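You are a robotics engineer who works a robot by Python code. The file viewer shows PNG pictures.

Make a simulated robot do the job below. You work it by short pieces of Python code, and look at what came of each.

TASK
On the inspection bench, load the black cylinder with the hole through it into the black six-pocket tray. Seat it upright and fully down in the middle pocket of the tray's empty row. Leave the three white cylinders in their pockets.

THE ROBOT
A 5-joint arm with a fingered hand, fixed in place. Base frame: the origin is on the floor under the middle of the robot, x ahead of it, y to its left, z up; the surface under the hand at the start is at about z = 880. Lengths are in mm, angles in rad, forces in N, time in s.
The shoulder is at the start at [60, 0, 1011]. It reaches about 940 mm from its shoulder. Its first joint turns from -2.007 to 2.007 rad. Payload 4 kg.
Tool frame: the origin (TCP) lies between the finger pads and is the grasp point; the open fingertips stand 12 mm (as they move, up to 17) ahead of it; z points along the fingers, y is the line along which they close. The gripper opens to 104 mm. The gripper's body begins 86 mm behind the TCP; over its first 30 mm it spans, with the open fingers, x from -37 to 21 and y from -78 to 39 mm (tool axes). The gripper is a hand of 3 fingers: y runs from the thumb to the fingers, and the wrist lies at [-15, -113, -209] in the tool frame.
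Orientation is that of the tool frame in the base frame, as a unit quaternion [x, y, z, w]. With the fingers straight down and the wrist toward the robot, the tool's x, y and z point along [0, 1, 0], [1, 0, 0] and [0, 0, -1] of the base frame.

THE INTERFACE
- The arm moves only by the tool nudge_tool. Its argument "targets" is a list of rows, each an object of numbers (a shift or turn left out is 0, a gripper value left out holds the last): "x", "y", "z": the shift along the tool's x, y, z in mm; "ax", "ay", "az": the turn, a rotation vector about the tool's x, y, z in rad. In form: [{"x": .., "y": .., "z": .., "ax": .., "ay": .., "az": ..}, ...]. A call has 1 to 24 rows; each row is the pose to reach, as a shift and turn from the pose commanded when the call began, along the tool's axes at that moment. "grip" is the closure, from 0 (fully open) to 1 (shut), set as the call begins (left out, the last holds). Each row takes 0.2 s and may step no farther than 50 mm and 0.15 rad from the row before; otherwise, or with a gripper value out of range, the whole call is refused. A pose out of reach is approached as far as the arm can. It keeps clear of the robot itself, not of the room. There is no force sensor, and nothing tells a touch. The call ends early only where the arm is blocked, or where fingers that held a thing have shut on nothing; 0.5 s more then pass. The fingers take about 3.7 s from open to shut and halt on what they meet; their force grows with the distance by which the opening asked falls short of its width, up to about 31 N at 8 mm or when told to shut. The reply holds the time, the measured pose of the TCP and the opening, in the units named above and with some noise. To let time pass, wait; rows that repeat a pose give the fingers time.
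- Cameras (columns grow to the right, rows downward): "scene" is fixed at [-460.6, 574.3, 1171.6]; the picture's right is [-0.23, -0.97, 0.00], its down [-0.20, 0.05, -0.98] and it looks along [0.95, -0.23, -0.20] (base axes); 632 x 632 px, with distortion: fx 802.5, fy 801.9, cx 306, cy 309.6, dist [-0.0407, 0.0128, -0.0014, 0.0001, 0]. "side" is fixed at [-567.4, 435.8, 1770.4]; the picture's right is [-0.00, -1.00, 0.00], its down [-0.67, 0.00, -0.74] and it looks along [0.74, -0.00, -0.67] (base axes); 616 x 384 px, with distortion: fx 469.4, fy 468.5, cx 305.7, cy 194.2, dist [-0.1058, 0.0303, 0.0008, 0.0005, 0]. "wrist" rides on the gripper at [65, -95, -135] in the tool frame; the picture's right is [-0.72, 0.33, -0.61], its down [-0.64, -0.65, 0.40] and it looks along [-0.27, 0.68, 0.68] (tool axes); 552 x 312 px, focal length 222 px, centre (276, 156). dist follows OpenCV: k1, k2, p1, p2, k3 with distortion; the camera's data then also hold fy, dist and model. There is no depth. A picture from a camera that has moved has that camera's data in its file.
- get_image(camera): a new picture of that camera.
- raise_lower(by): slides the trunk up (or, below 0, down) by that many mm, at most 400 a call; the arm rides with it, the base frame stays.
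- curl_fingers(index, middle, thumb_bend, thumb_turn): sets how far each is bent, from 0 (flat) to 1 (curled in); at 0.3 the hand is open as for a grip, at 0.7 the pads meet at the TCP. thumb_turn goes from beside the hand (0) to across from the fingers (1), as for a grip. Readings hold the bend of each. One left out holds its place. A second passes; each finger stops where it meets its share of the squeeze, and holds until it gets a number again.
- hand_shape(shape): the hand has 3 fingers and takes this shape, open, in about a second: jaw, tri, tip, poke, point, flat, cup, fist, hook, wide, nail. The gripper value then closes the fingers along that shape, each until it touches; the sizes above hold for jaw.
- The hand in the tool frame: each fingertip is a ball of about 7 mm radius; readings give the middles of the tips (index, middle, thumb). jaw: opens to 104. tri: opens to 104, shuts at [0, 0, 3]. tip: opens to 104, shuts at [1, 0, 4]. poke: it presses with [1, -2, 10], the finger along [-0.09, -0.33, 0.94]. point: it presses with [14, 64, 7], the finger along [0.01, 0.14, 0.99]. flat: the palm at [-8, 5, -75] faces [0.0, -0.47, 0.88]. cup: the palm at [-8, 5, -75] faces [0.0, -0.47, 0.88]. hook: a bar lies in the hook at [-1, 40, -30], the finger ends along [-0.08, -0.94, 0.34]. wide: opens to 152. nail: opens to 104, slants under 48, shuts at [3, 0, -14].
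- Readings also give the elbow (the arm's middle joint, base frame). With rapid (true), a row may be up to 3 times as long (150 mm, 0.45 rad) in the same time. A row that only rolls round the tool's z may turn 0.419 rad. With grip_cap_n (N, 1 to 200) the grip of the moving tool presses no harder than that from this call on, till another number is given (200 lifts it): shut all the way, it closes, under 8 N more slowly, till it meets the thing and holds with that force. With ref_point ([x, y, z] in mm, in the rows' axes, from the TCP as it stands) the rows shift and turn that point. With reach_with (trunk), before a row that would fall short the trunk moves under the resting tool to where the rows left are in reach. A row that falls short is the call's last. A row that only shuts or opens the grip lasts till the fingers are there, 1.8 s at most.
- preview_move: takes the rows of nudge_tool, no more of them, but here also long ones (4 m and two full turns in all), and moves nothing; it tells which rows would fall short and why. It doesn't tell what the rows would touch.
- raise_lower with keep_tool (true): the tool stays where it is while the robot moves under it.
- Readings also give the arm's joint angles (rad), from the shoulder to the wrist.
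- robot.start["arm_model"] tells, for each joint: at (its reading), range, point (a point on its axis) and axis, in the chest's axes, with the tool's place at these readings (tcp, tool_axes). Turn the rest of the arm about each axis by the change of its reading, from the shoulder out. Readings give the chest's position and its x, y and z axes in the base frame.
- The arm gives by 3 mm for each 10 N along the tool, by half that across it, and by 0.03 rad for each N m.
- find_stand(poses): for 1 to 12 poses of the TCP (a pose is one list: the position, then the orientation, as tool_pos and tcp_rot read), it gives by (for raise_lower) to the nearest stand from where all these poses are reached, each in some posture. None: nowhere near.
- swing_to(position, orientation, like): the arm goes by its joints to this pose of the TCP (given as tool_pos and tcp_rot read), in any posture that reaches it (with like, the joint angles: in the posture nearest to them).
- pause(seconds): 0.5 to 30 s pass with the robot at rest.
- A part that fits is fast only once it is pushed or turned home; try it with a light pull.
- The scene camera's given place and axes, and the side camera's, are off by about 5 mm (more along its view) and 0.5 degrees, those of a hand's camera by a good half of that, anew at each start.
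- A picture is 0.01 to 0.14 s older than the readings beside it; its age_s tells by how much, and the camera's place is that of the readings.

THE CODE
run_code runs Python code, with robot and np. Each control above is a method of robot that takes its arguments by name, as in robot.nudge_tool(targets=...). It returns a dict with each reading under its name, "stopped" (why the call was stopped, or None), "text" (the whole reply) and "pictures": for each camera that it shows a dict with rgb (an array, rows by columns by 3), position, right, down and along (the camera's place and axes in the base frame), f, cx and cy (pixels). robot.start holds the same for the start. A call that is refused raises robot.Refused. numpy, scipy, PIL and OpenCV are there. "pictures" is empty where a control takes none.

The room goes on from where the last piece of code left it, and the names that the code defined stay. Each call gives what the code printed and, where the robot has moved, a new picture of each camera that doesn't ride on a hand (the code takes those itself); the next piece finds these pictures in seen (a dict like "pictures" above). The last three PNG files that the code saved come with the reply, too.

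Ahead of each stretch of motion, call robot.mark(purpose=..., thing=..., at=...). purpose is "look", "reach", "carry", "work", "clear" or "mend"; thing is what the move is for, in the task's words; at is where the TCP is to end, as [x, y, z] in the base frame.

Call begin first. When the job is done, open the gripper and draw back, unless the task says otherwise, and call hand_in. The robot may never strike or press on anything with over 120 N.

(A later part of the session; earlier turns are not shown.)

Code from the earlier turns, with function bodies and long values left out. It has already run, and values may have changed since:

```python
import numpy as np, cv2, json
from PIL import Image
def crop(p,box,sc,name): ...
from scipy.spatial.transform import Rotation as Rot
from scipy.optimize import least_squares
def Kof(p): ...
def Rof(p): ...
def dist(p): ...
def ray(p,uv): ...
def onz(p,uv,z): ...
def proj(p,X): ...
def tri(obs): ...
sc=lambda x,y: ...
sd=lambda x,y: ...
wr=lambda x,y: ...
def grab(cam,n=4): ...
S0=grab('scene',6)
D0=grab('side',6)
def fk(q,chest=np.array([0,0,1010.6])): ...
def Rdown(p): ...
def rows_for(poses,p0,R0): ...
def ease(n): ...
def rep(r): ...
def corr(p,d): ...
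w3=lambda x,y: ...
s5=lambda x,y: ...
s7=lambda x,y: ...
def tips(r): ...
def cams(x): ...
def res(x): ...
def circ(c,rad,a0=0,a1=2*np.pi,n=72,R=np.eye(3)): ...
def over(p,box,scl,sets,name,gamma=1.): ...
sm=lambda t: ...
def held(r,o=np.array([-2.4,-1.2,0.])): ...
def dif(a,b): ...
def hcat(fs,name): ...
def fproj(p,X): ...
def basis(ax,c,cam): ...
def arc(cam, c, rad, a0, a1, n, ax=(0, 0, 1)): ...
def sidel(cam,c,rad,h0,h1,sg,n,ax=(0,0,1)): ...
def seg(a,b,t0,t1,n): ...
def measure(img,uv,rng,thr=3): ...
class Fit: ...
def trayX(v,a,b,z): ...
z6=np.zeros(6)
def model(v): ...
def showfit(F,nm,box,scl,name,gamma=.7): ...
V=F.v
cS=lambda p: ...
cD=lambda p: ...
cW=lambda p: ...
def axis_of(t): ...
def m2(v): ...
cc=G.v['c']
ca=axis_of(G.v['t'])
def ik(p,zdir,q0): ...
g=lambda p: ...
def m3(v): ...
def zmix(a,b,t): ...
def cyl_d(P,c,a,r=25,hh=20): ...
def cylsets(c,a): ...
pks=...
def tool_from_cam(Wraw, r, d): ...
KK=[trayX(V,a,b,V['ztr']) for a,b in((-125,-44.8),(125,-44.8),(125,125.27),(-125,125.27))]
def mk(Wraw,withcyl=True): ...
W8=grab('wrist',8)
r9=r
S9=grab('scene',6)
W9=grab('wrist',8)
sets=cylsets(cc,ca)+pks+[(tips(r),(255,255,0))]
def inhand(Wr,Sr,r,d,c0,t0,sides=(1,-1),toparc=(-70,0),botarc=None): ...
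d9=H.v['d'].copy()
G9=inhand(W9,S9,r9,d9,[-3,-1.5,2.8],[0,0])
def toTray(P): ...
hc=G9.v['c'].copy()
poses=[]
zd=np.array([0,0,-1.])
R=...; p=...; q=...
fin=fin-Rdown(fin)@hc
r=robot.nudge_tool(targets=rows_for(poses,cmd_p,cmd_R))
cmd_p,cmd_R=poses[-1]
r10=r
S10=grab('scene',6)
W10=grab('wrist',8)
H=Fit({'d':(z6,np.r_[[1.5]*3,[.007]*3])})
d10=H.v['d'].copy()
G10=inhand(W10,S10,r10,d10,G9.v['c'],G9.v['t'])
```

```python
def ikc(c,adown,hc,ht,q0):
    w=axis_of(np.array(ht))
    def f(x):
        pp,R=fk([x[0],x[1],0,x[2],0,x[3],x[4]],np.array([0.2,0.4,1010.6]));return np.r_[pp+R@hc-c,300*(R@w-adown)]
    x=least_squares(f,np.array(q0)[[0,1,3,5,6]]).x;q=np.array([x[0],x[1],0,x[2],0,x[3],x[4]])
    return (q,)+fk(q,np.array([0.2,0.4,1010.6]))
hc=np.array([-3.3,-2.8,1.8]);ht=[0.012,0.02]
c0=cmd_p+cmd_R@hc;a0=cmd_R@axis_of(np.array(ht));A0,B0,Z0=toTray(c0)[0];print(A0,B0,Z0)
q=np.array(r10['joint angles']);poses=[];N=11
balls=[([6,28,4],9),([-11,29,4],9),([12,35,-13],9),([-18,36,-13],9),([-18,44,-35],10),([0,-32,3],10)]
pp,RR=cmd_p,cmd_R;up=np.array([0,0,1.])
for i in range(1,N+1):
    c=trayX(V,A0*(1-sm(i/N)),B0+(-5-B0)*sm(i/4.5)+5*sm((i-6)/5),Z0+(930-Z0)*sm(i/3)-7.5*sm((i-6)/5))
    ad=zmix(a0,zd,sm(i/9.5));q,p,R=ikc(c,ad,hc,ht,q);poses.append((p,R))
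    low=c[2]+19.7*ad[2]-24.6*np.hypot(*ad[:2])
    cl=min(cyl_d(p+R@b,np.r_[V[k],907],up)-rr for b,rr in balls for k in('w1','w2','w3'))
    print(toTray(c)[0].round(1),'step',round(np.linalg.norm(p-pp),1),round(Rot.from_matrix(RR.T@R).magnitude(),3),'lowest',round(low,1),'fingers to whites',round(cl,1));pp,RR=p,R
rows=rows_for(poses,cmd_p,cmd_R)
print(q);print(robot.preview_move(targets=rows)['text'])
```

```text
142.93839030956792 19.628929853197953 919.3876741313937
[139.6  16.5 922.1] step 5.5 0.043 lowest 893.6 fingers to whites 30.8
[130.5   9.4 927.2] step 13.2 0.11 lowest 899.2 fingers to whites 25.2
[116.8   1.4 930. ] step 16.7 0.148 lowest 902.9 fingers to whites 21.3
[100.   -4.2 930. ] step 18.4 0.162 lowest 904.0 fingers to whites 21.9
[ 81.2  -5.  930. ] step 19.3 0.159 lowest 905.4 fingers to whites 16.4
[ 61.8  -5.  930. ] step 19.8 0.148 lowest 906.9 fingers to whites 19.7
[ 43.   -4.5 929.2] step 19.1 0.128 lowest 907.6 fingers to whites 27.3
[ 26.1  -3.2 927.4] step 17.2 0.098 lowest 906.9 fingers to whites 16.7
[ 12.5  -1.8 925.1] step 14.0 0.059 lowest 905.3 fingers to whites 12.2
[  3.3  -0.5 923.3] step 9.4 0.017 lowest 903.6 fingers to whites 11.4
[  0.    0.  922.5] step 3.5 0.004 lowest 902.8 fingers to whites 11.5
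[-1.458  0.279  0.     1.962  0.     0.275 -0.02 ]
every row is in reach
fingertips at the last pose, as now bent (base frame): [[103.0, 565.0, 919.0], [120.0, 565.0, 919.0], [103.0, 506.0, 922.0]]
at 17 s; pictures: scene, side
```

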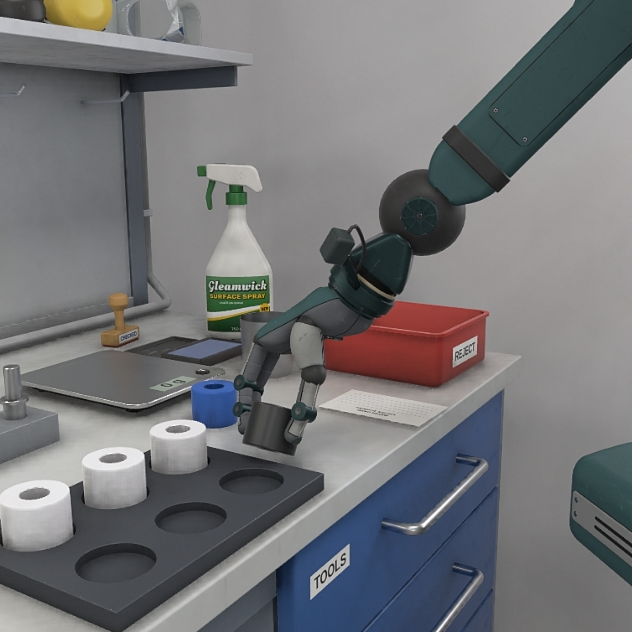

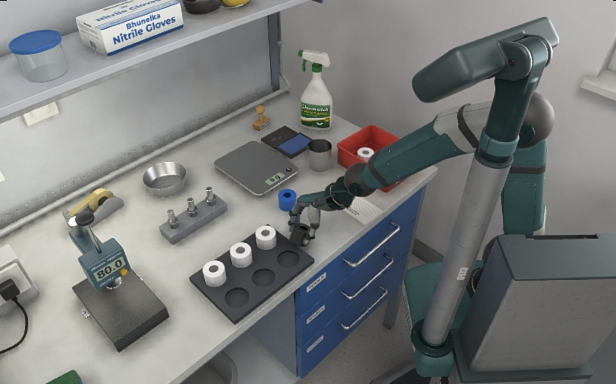

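```python
q=np.array(r10['joint angles']);poses=[];N=12;pp,RR=cmd_p,cmd_R
for i in range(1,N+1):
    c=trayX(V,A0*(1-sm(i/N)),B0+(-5-B0)*sm(i/5)+5*sm((i-7)/5),Z0+(930-Z0)*sm(i/3)-8*sm((i-7)/5))
    ad=zmix(a0,zd,sm(i/11));q,p,R=ikc(c,ad,hc,ht,q);poses.append((p,R))
    assert Rot.from_matrix(RR.T@R).magnitude()<.149;RR=R
r=robot.nudge_tool(targets=rows_for(poses,cmd_p,cmd_R))
cmd_p,cmd_R=poses[-1]
print(r['text']);rep(r);r11=r
S11=grab('scene',8);W11=grab('wrist',8);W11['name']='W11';S11['name']='S11'
R=Rot.from_quat(r['tcp_rot']).as_matrix()
sets=cylsets(r['tool_pos']+R@hc,-R@axis_of(np.array(ht)))+pks
over(cW(W11),(60,0,400,312),4,sets,'a.png',.7)
over(cS(S11),(100,400,280,560),6,sets,'b.png',.7)
```

```text
clock: 19.9
tool_pos: [106.8, 539.3, 923.6]
tcp_rot: [0.051, 0.999, -0.012, 0.003]
grip_width: 43.9
shape: jaw
bend: [0.55, 0.54, 0.53, 1.0]
fingertips: [[6.2, 27.3, 4.6], [-10.9, 29.0, 3.8], [0.0, -31.9, 3.1]]
joint angles: [-1.459, 0.283, 0.0, 1.96, 0.0, 0.276, -0.012]
elbow: [73.7, 130.6, 1325.0]
joints allow a turn about the tool's z of: [0.0, 0.0]
trunk travel left (down, up): [-524.0, 466.0]
chest position: [0.1, 0.8, 1010.6]
chest axes: [[1.0, 0.0, 0.0], [0.0, 1.0, -0.0004], [0.0, 0.0004, 1.0]]
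pos err [ 0.21  1.23 -0.1 ] rot err (tool) [0.004 0.005 0.006] z axis [ 0.005 -0.024 -1.   ]
fk [105.6 538.  922.6] [ 0.005 -0.024 -1.   ]
at 20 s; pictures: scene, side, a.png, b.png
```

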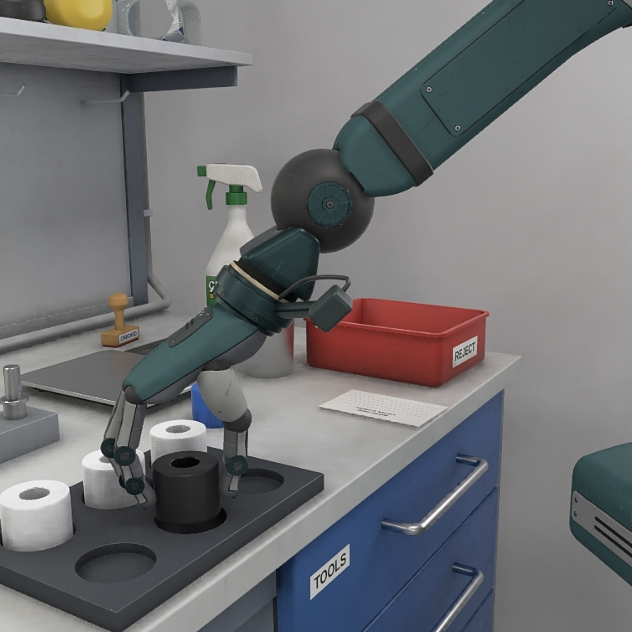

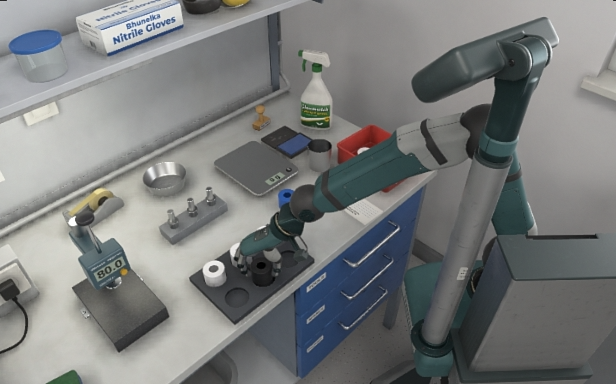

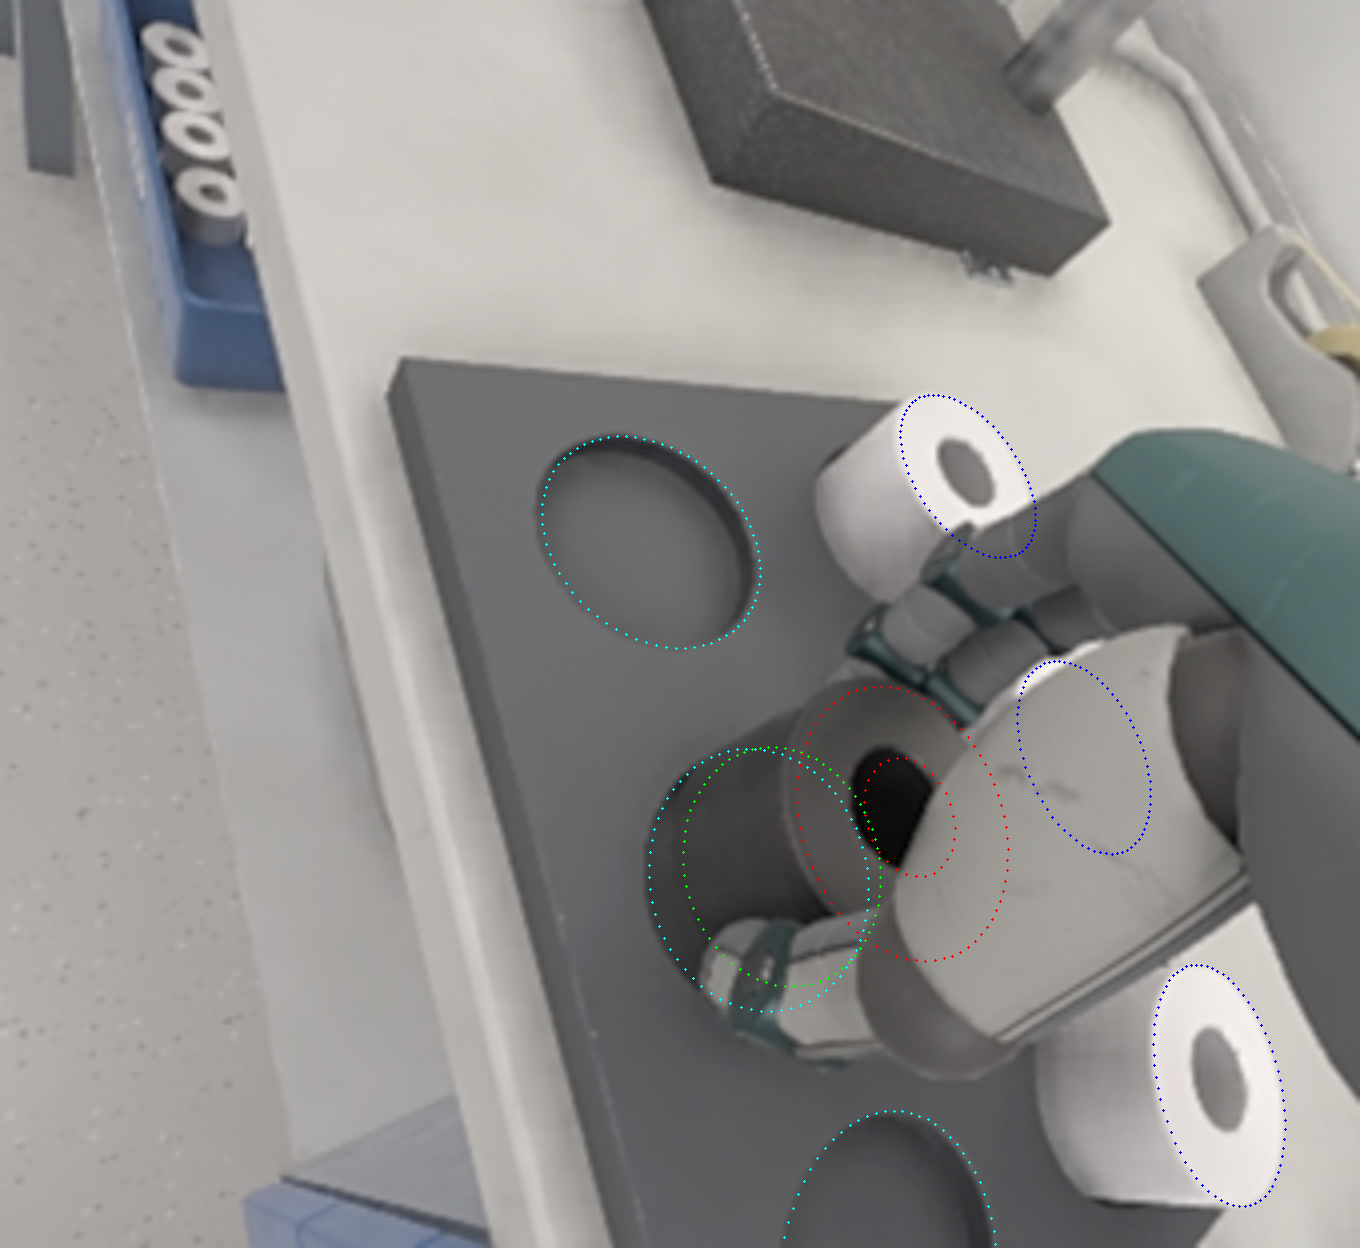

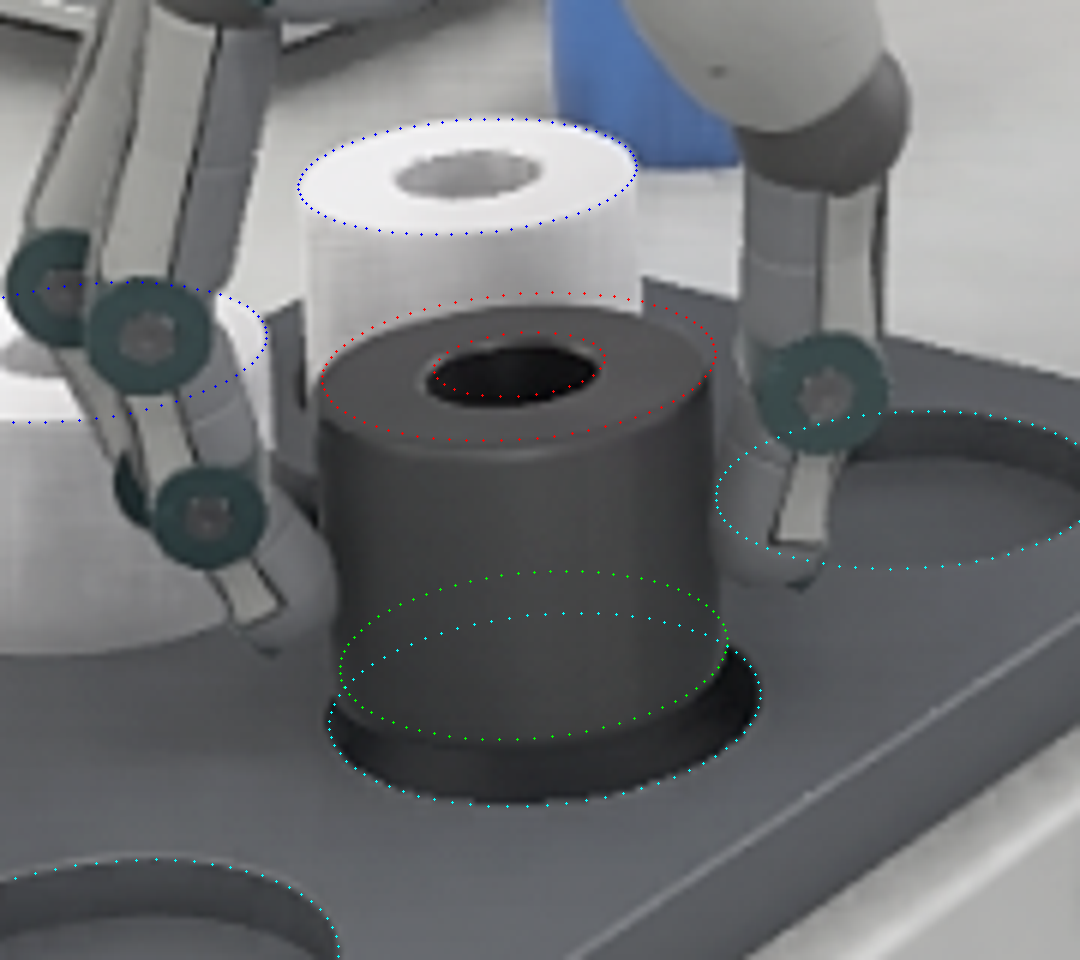

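```python
def mk2(Wraw,Sr):
    def m(v):
        k=corr(Wraw,V['W']+v['d']);ks=cS(Sr);cur=[]
        for ob in('w1','w3'):
            t=np.r_[V[ob],V['zw']];cur+=[(k,arc(k,t,V['rw'],125,265,16)),(k,arc(k,t,V['rwh'],0,340,16))]
        cur.append((k,arc(k,trayX(V,-80,0,V['ztr']),V['rp'],100,270,20)))
        cur.append((k,arc(k,trayX(V,80,0,V['ztr']),V['rp'],170,260,12)))
        cur.append((k,arc(k,trayX(V,0,0,V['ztr']),V['rp'],-55,25,16)))
        cur+=[(k,seg(KK[0],KK[3],.03,.7,14))]
        c=v['c'];a=axis_of(v['t']);t=c+a*19.65;b=c-a*19.5
        cur+=[(k,arc(k,t,10.7,200,420,20,a))]
        cur+=[(ks,sidel(ks,c,24.6,2,17,-1,8,a)),(ks,sidel(ks,c,24.6,-14,16,1,12,a)),(ks,arc(ks,t,24.5,100,260,20,a)),(ks,arc(ks,t,10.7,0,340,20,a)),(ks,arc(ks,t,24.6,-60,60,10,a))]
        if v['c'][2]>-1 and Wraw.get('bot',True):cur.append((ks,arc(ks,b,24.5,-70,70,16,a)))
        return cur,[]
    return m
G=Fit({'d':(z6,np.r_[[1.5]*3,[.007]*3]),'c':([108,535.8,921.3],5),'t':([-.03,0],.1)});G.run(mk2(W11,S11),(3,2.5,2,1.5));G.show()
p,R=tool_from_cam(W11,r11,G.v['d']);print('tool',p,'in hand',R.T@(G.v['c']-p),-R.T@axis_of(G.v['t']))
print('bottom',G.v['c']-19.7*axis_of(G.v['t']),'pocket',V['p2'],V['ztr']-V['dep'])
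G11=G
showfit(G,'W11',(170,80,400,312),4,'t1.png',.55);showfit(G,'S11',(135,430,245,545),7,'t2.png',.55);hcat(['t1.png','t2.png'],'a.png')
```

```text
edges 224 median abs 0.189
d [ 0.781 -0.334  0.798  0.002 -0.002 -0.003] +- [0.561 0.552 0.299 0.002 0.003 0.001]
c [107.643 537.345 921.155] +- [0.42  0.123 0.192]
t [0.01  0.003] +- [0.007 0.006]
tool [107.792 540.047 923.713] in hand [-0.119 -2.643  2.62 ] [0.017 0.019 1.   ]
bottom [107.44  537.292 901.456] pocket [109.623 534.929] 887.1762810928199
at 20 s; pictures: a.png
```

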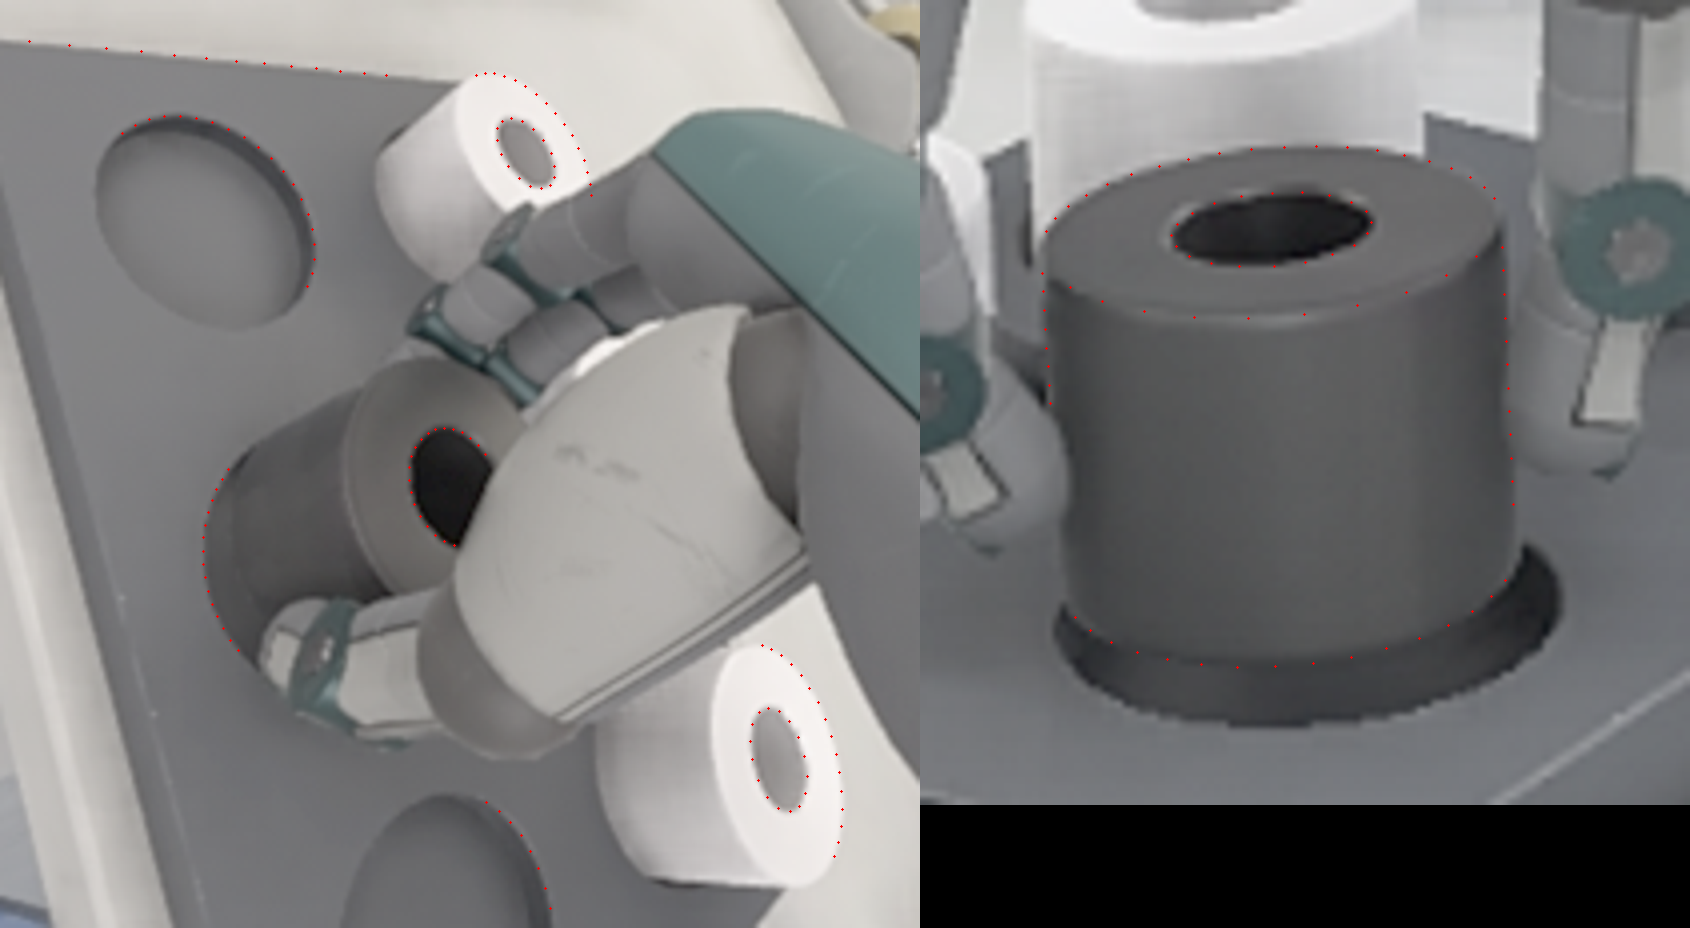

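```python
q=np.array(r11['joint angles']);poses=[]
c0=cmd_p+cmd_R@hc
for dx,dy,dz in((2.2,-1.6,-1.5),(2.7,-1.9,-4.5),(2.7,-1.9,-9),(2.7,-1.9,-13),(2.7,-1.9,-14.5)):
    q,p,R=ikc(c0+[dx,dy,dz],zd,hc,ht,q);poses.append((p,R))
robot.mark(purpose='carry',thing='black cylinder into the middle pocket of the empty row',at=[round(float(v),1) for v in p])
r=robot.nudge_tool(targets=rows_for(poses,cmd_p,cmd_R))
cmd_p,cmd_R=poses[-1]
print(r['text']);rep(r);r12=r
S12=grab('scene',6);W12=grab('wrist',6);W12['name']='W12';S12['name']='S12';W12['bot']=False
G=Fit({'d':(z6,np.r_[[1.5]*3,[.007]*3]),'c':([109.6,535,907],5),'t':([0,0],.1)});G.run(mk2(W12,S12),(4,3,2,1.5));G.show()
p,R=tool_from_cam(W12,r12,G.v['d']);print('tool',p,'in hand',R.T@(G.v['c']-p),-R.T@axis_of(G.v['t']))
print('bottom',G.v['c']-19.7*axis_of(G.v['t']),'pocket',V['p2'],V['ztr']-V['dep'])
showfit(G,'W12',(170,80,400,312),4,'t1.png',.55);showfit(G,'S12',(120,435,255,550),6,'t2.png',.55);hcat(['t1.png','t2.png'],'a.png')
```

```text
clock: 21.3
tool_pos: [109.3, 536.4, 908.3]
tcp_rot: [0.052, 0.999, -0.011, 0.004]
grip_width: 43.9
shape: jaw
bend: [0.55, 0.54, 0.53, 1.0]
fingertips: [[6.2, 27.3, 4.6], [-10.9, 29.0, 3.8], [0.0, -31.9, 3.1]]
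joint angles: [-1.454, 0.302, 0.0, 1.981, 0.0, 0.234, -0.016]
elbow: [76.8, 134.9, 1325.2]
joints allow a turn about the tool's z of: [0.0, 0.0]
trunk travel left (down, up): [-524.0, 466.0]
chest position: [0.1, 0.6, 1010.6]
chest axes: [[1.0, 0.0, 0.0], [0.0, 1.0, -0.0002], [0.0, 0.0002, 1.0]]
pos err [-0.01  0.21 -0.9 ] rot err (tool) [0.002 0.003 0.002] z axis [ 0.007 -0.022 -1.   ]
fk [108.3 536.2 908.4] [ 0.007 -0.022 -1.   ]
edges 210 median abs 0.203
d [-0.632 -1.091  0.744  0.001  0.001 -0.001] +- [0.557 0.55  0.302 0.002 0.003 0.001]
c [110.491 534.89  906.978] +- [0.422 0.147 0.201]
t [-0.003 -0.003] +- [0.007 0.007]
tool [108.462 537.267 907.681] in hand [-2.261 -2.134  0.771] [0.006 0.026 1.   ]
bottom [110.541 534.95  887.278] pocket [109.623 534.929] 887.1762810928199
at 21 s; pictures: scene, side, a.png
```

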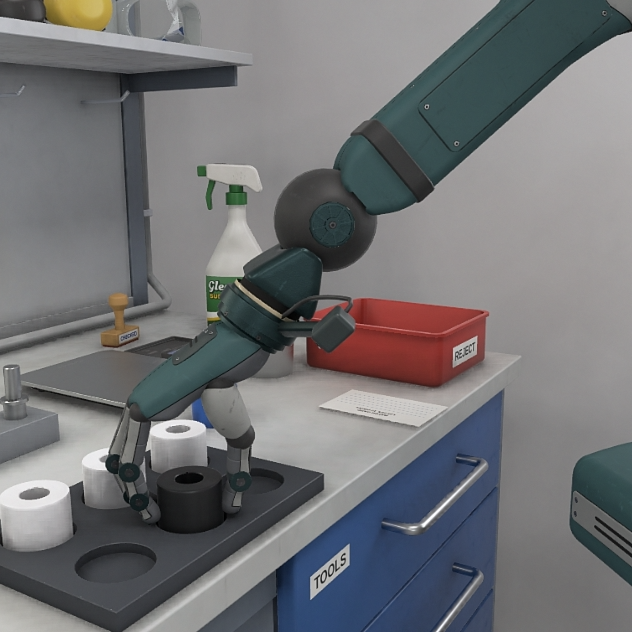

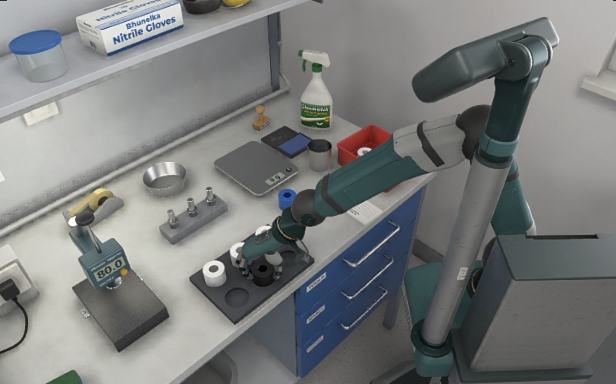

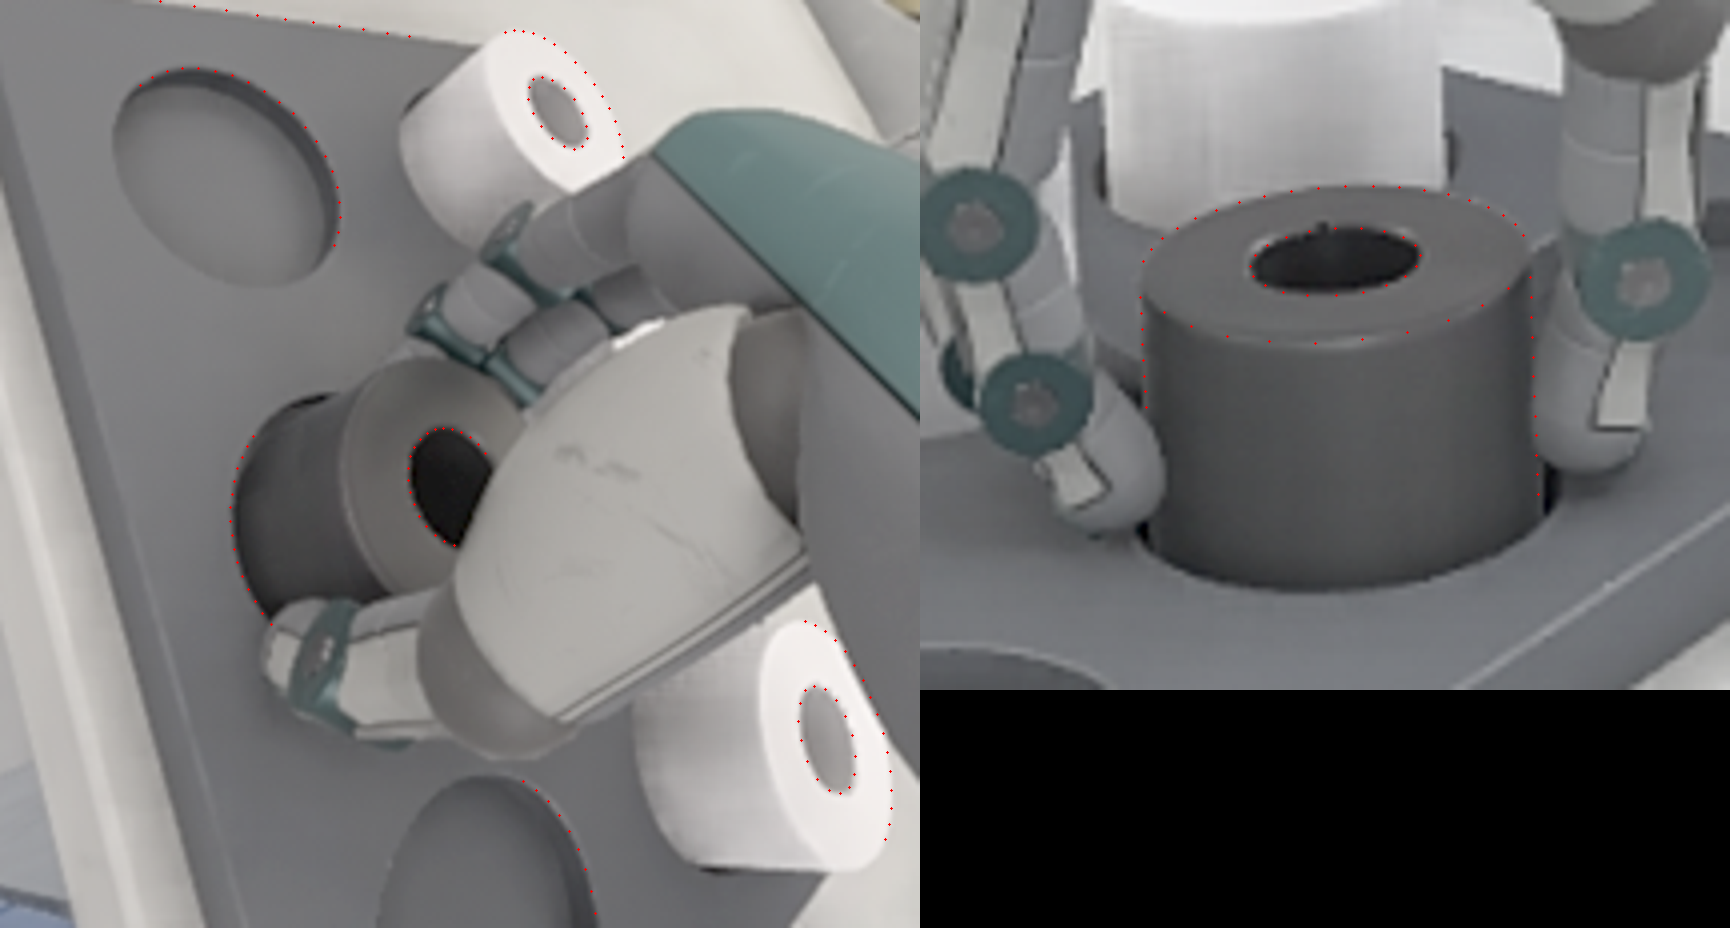

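```python
robot.mark(purpose='clear',thing='black cylinder seated in the tray',at=[106,506,1030])
r=robot.nudge_tool(targets=[{'x':0}],grip=0.40)
print(r['text']);r13=r
S13=grab('scene',4);W13=grab('wrist',4)
over(W13,(170,80,400,312),4,[],'t1.png',.6);over(S13,(70,420,270,560),4,[],'t2.png',.6);hcat(['t1.png','t2.png'],'a.png')
```

```text
clock: 22.4
tool_pos: [109.4, 536.4, 908.3]
tcp_rot: [0.052, 0.999, -0.011, 0.004]
grip_width: 61.9
shape: jaw
bend: [0.46, 0.46, 0.46, 1.0]
fingertips: [[5.8, 38.1, 4.1], [-10.6, 38.0, 3.7], [-0.3, -40.4, 2.9]]
joint angles: [-1.454, 0.302, 0.0, 1.981, 0.0, 0.234, -0.016]
elbow: [76.8, 134.9, 1325.2]
joints allow a turn about the tool's z of: [0.0, 0.0]
trunk travel left (down, up): [-524.0, 466.0]
chest position: [0.1, 0.6, 1010.6]
chest axes: [[1.0, 0.0, 0.0], [0.0, 1.0, -0.0002], [0.0, 0.0002, 1.0]]
at 22 s; pictures: scene, side, a.png
```

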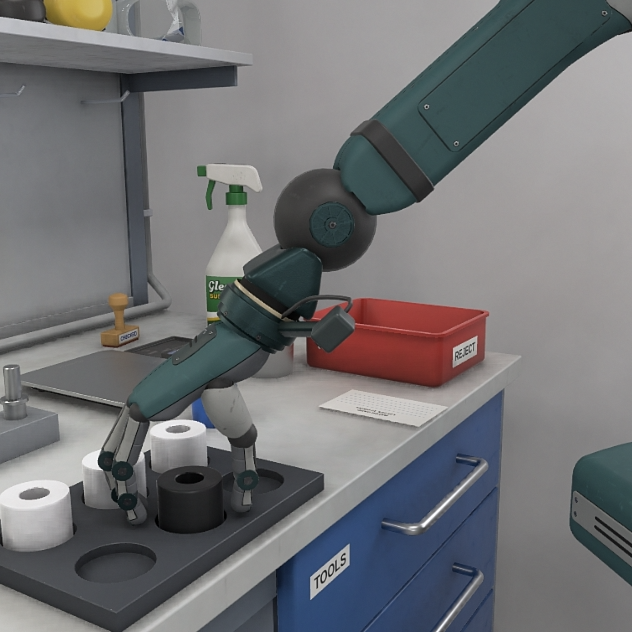

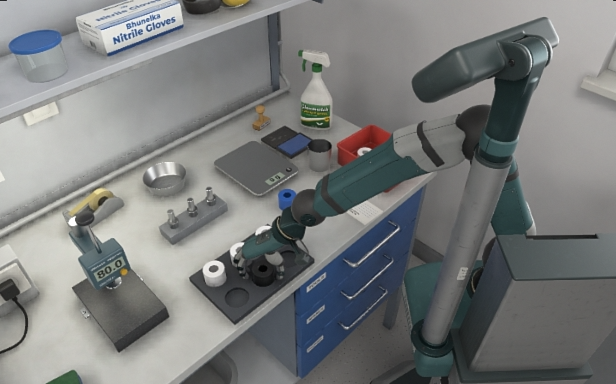

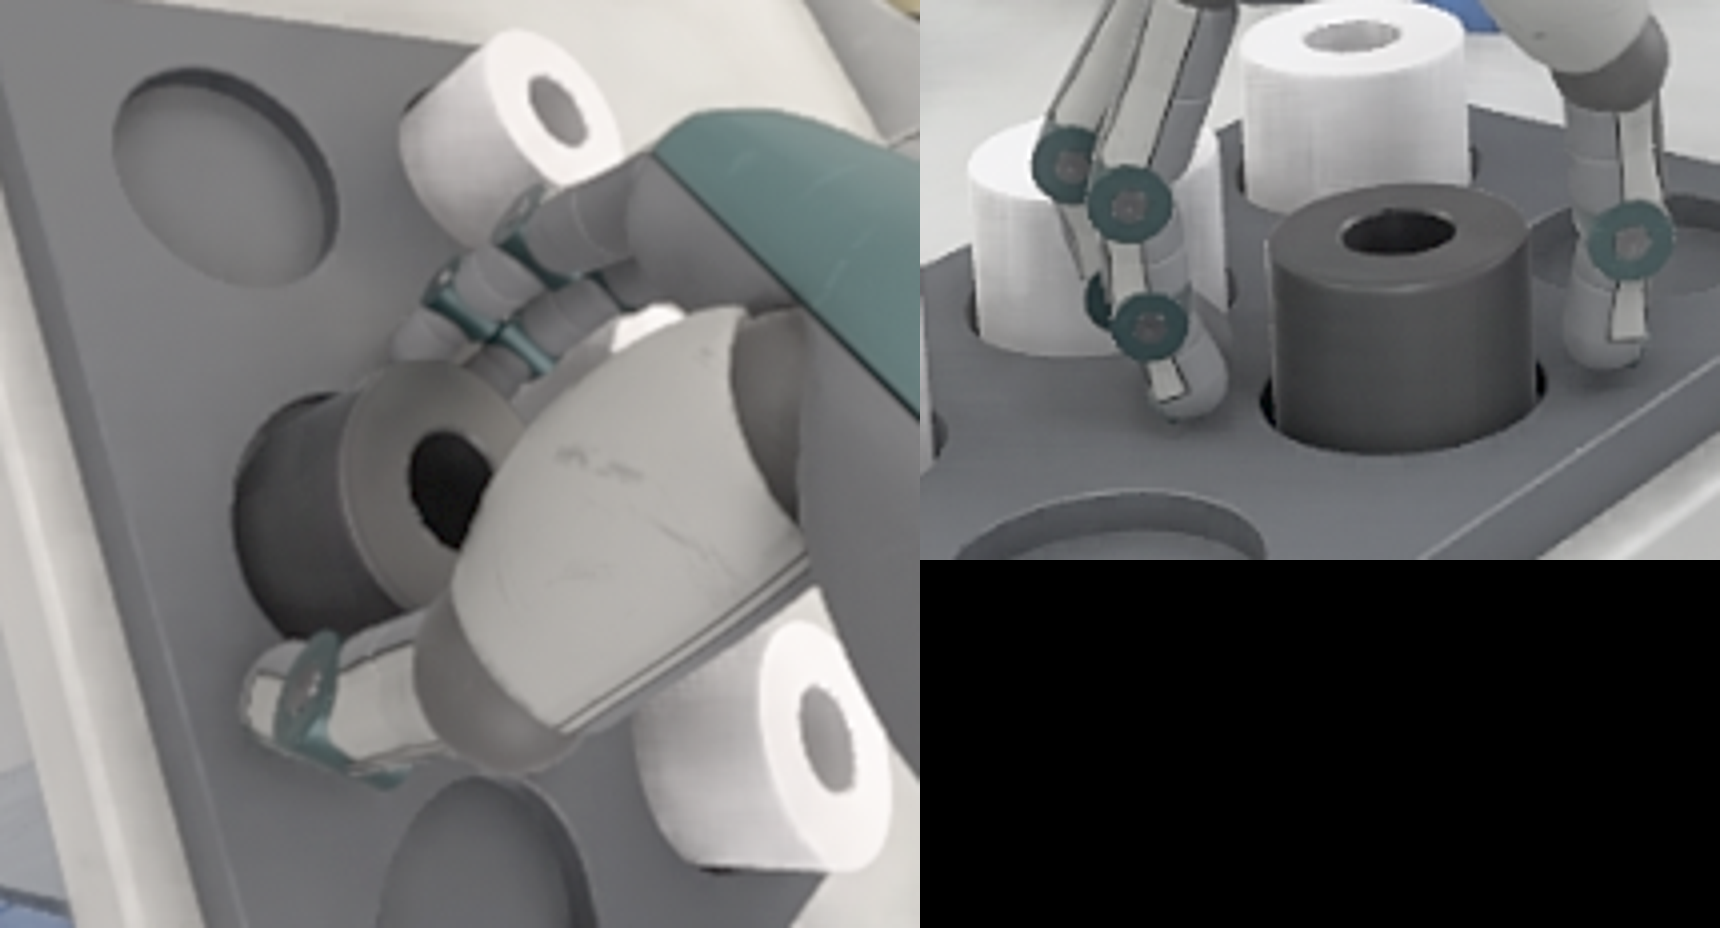

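```python
q=np.array(r13['joint angles']);poses=[];N=8;goal=np.array([106,506,1030.])
for i in range(1,N+1):
    p=cmd_p+(goal-cmd_p)*sm((i-3)/5);p[2]=cmd_p[2]+(goal[2]-cmd_p[2])*sm((i+.5)/(N+.5))
    q,p,R=ikc(p,cmd_R[:,2].copy(),np.zeros(3),[0.,0.],q);poses.append((p,R))
robot.mark(purpose='clear',thing='black cylinder seated in the tray',at=[106,506,1030])
r=robot.nudge_tool(targets=rows_for(poses,cmd_p,cmd_R),grip=0.0)
cmd_p,cmd_R=poses[-1]
print(r['text']);r14=r
S14=grab('scene',8);D14=grab('side',8);W14=grab('wrist',8);S14['name']='S14';D14['name']='D14';W14['name']='W14'
def mf(v):
    k=corr(W14,V['W']+v['d']);ks=cS(S14);kd=cD(D14);cur=[]
    t=np.r_[V['w1'],V['zw']];cur+=[(k,arc(k,t,V['rw'],110,250,16)),(k,arc(k,t,V['rwh'],0,340,16)),(k,arc(k,trayX(V,-80,0,V['ztr']),V['rp'],100,270,20)),(k,seg(KK[0],KK[3],.03,.7,14))]
    c=v['c'];a=axis_of(v['t']);t=c+a*19.65
    cur+=[(k,arc(k,t,10.7,0,340,20,a)),(kd,arc(kd,t,10.7,0,340,10,a)),(ks,sidel(ks,c,24.6,-8,17,-1,10,a)),(ks,sidel(ks,c,24.6,-8,17,1,10,a)),(ks,arc(ks,t,24.5,100,260,20,a)),(ks,arc(ks,t,10.7,0,340,20,a)),(ks,arc(ks,t,24.6,-60,60,10,a))]
    return cur,[]
G=Fit({'d':(z6,np.r_[[1.5]*3,[.007]*3]),'c':([110,535,907],5),'t':([0,0],.1)});G.run(mf,(3,2,1.5));G.show(['c','t'])
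print('black top z',G.v['c'][2]+19.65,'white top z',V['zw'],'pocket',V['p2'])
over(S14,(0,360,340,632),4,[],'a.png',.8)
Image.fromarray(np.hstack([dif(S14,S0),np.pad(dif(D14,D0),((0,632-384),(0,0),(0,0)))])).save('b.png')
over(W14,(0,0,552,312),2,[],'c.png',.8)
```

```text
clock: 24.3
tool_pos: [105.6, 506.0, 1028.7]
tcp_rot: [0.052, 0.999, -0.013, 0.004]
grip_width: 98.9
shape: jaw
bend: [0.3, 0.3, 0.33, 0.97]
fingertips: [[6.1, 59.0, 2.7], [-11.8, 59.1, 4.3], [0.1, -59.2, 2.0]]
joint angles: [-1.452, 0.066, 0.0, 1.911, 0.0, 0.546, -0.017]
elbow: [65.9, 59.5, 1346.8]
joints allow a turn about the tool's z of: [0.0, 0.0]
trunk travel left (down, up): [-524.0, 466.0]
chest position: [0.1, 0.5, 1010.6]
chest axes: [[1.0, 0.0, 0.0], [0.0, 1.0, -0.0001], [0.0, 0.0001, 1.0]]
edges 164 median abs 0.146
c [111.219 534.327 906.655] +- [0.496 0.144 0.231]
t [-0.019  0.003] +- [0.006 0.007]
black top z 926.3046670859169 white top z 926.759707884995 pocket [109.623 534.929]
at 24 s; pictures: scene, side, a.png, b.png, c.png
```

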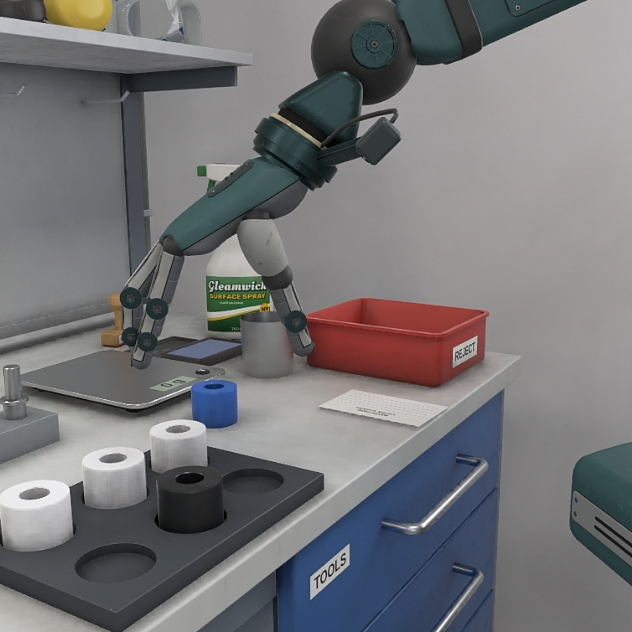

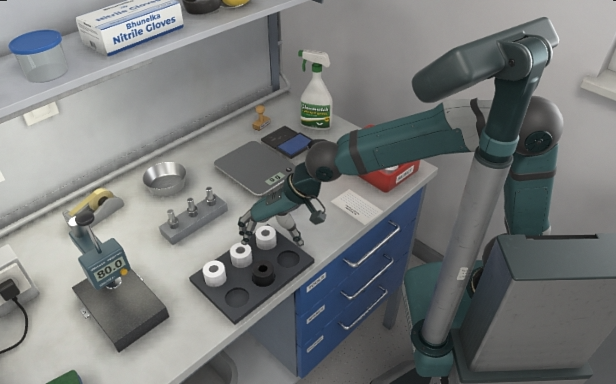

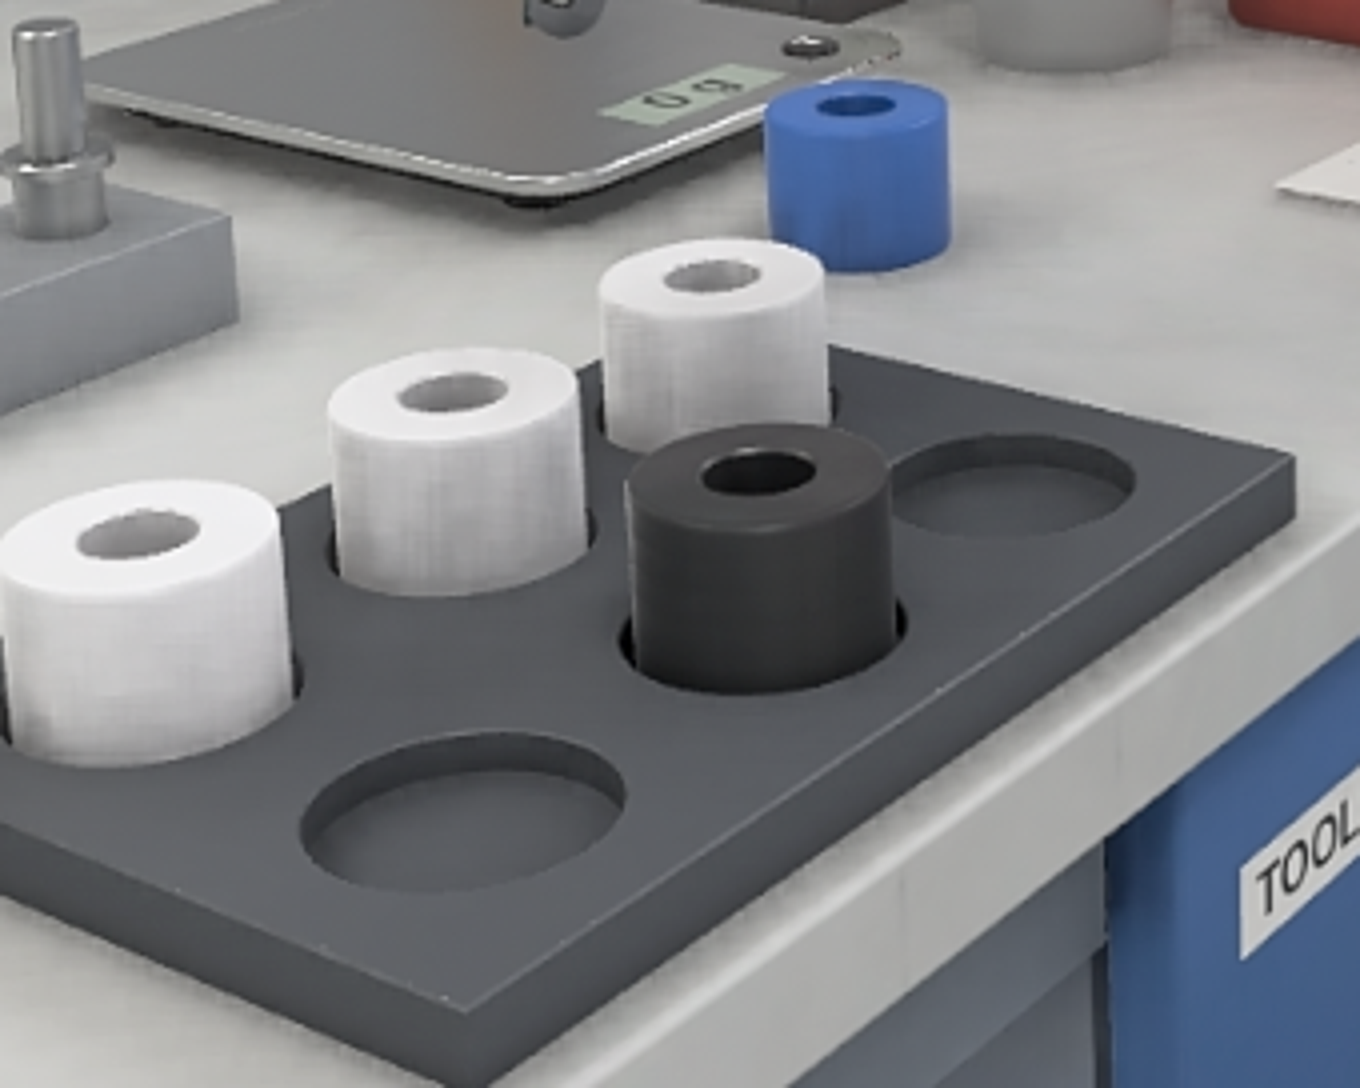

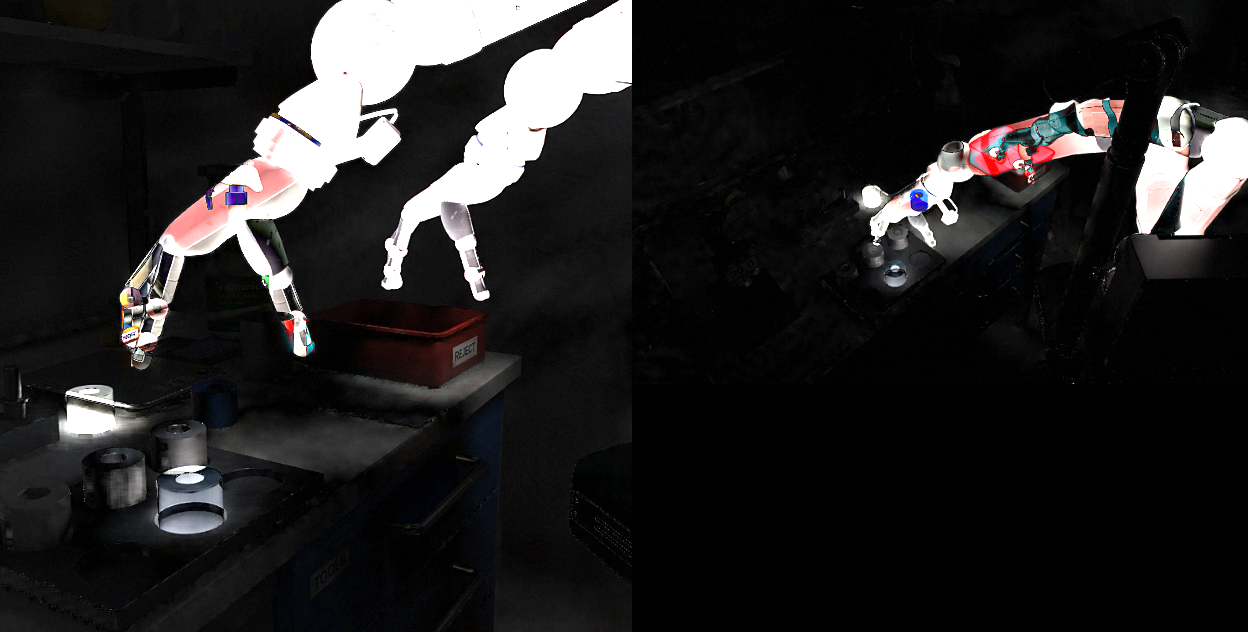

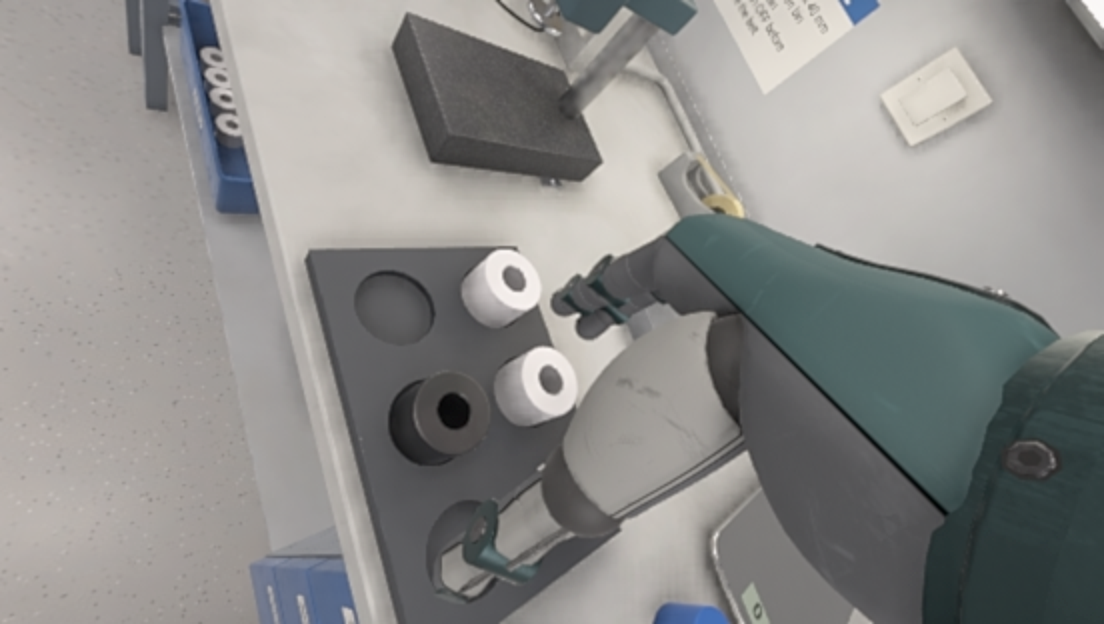

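Request:
hand_in()

```text
Handed in.
```

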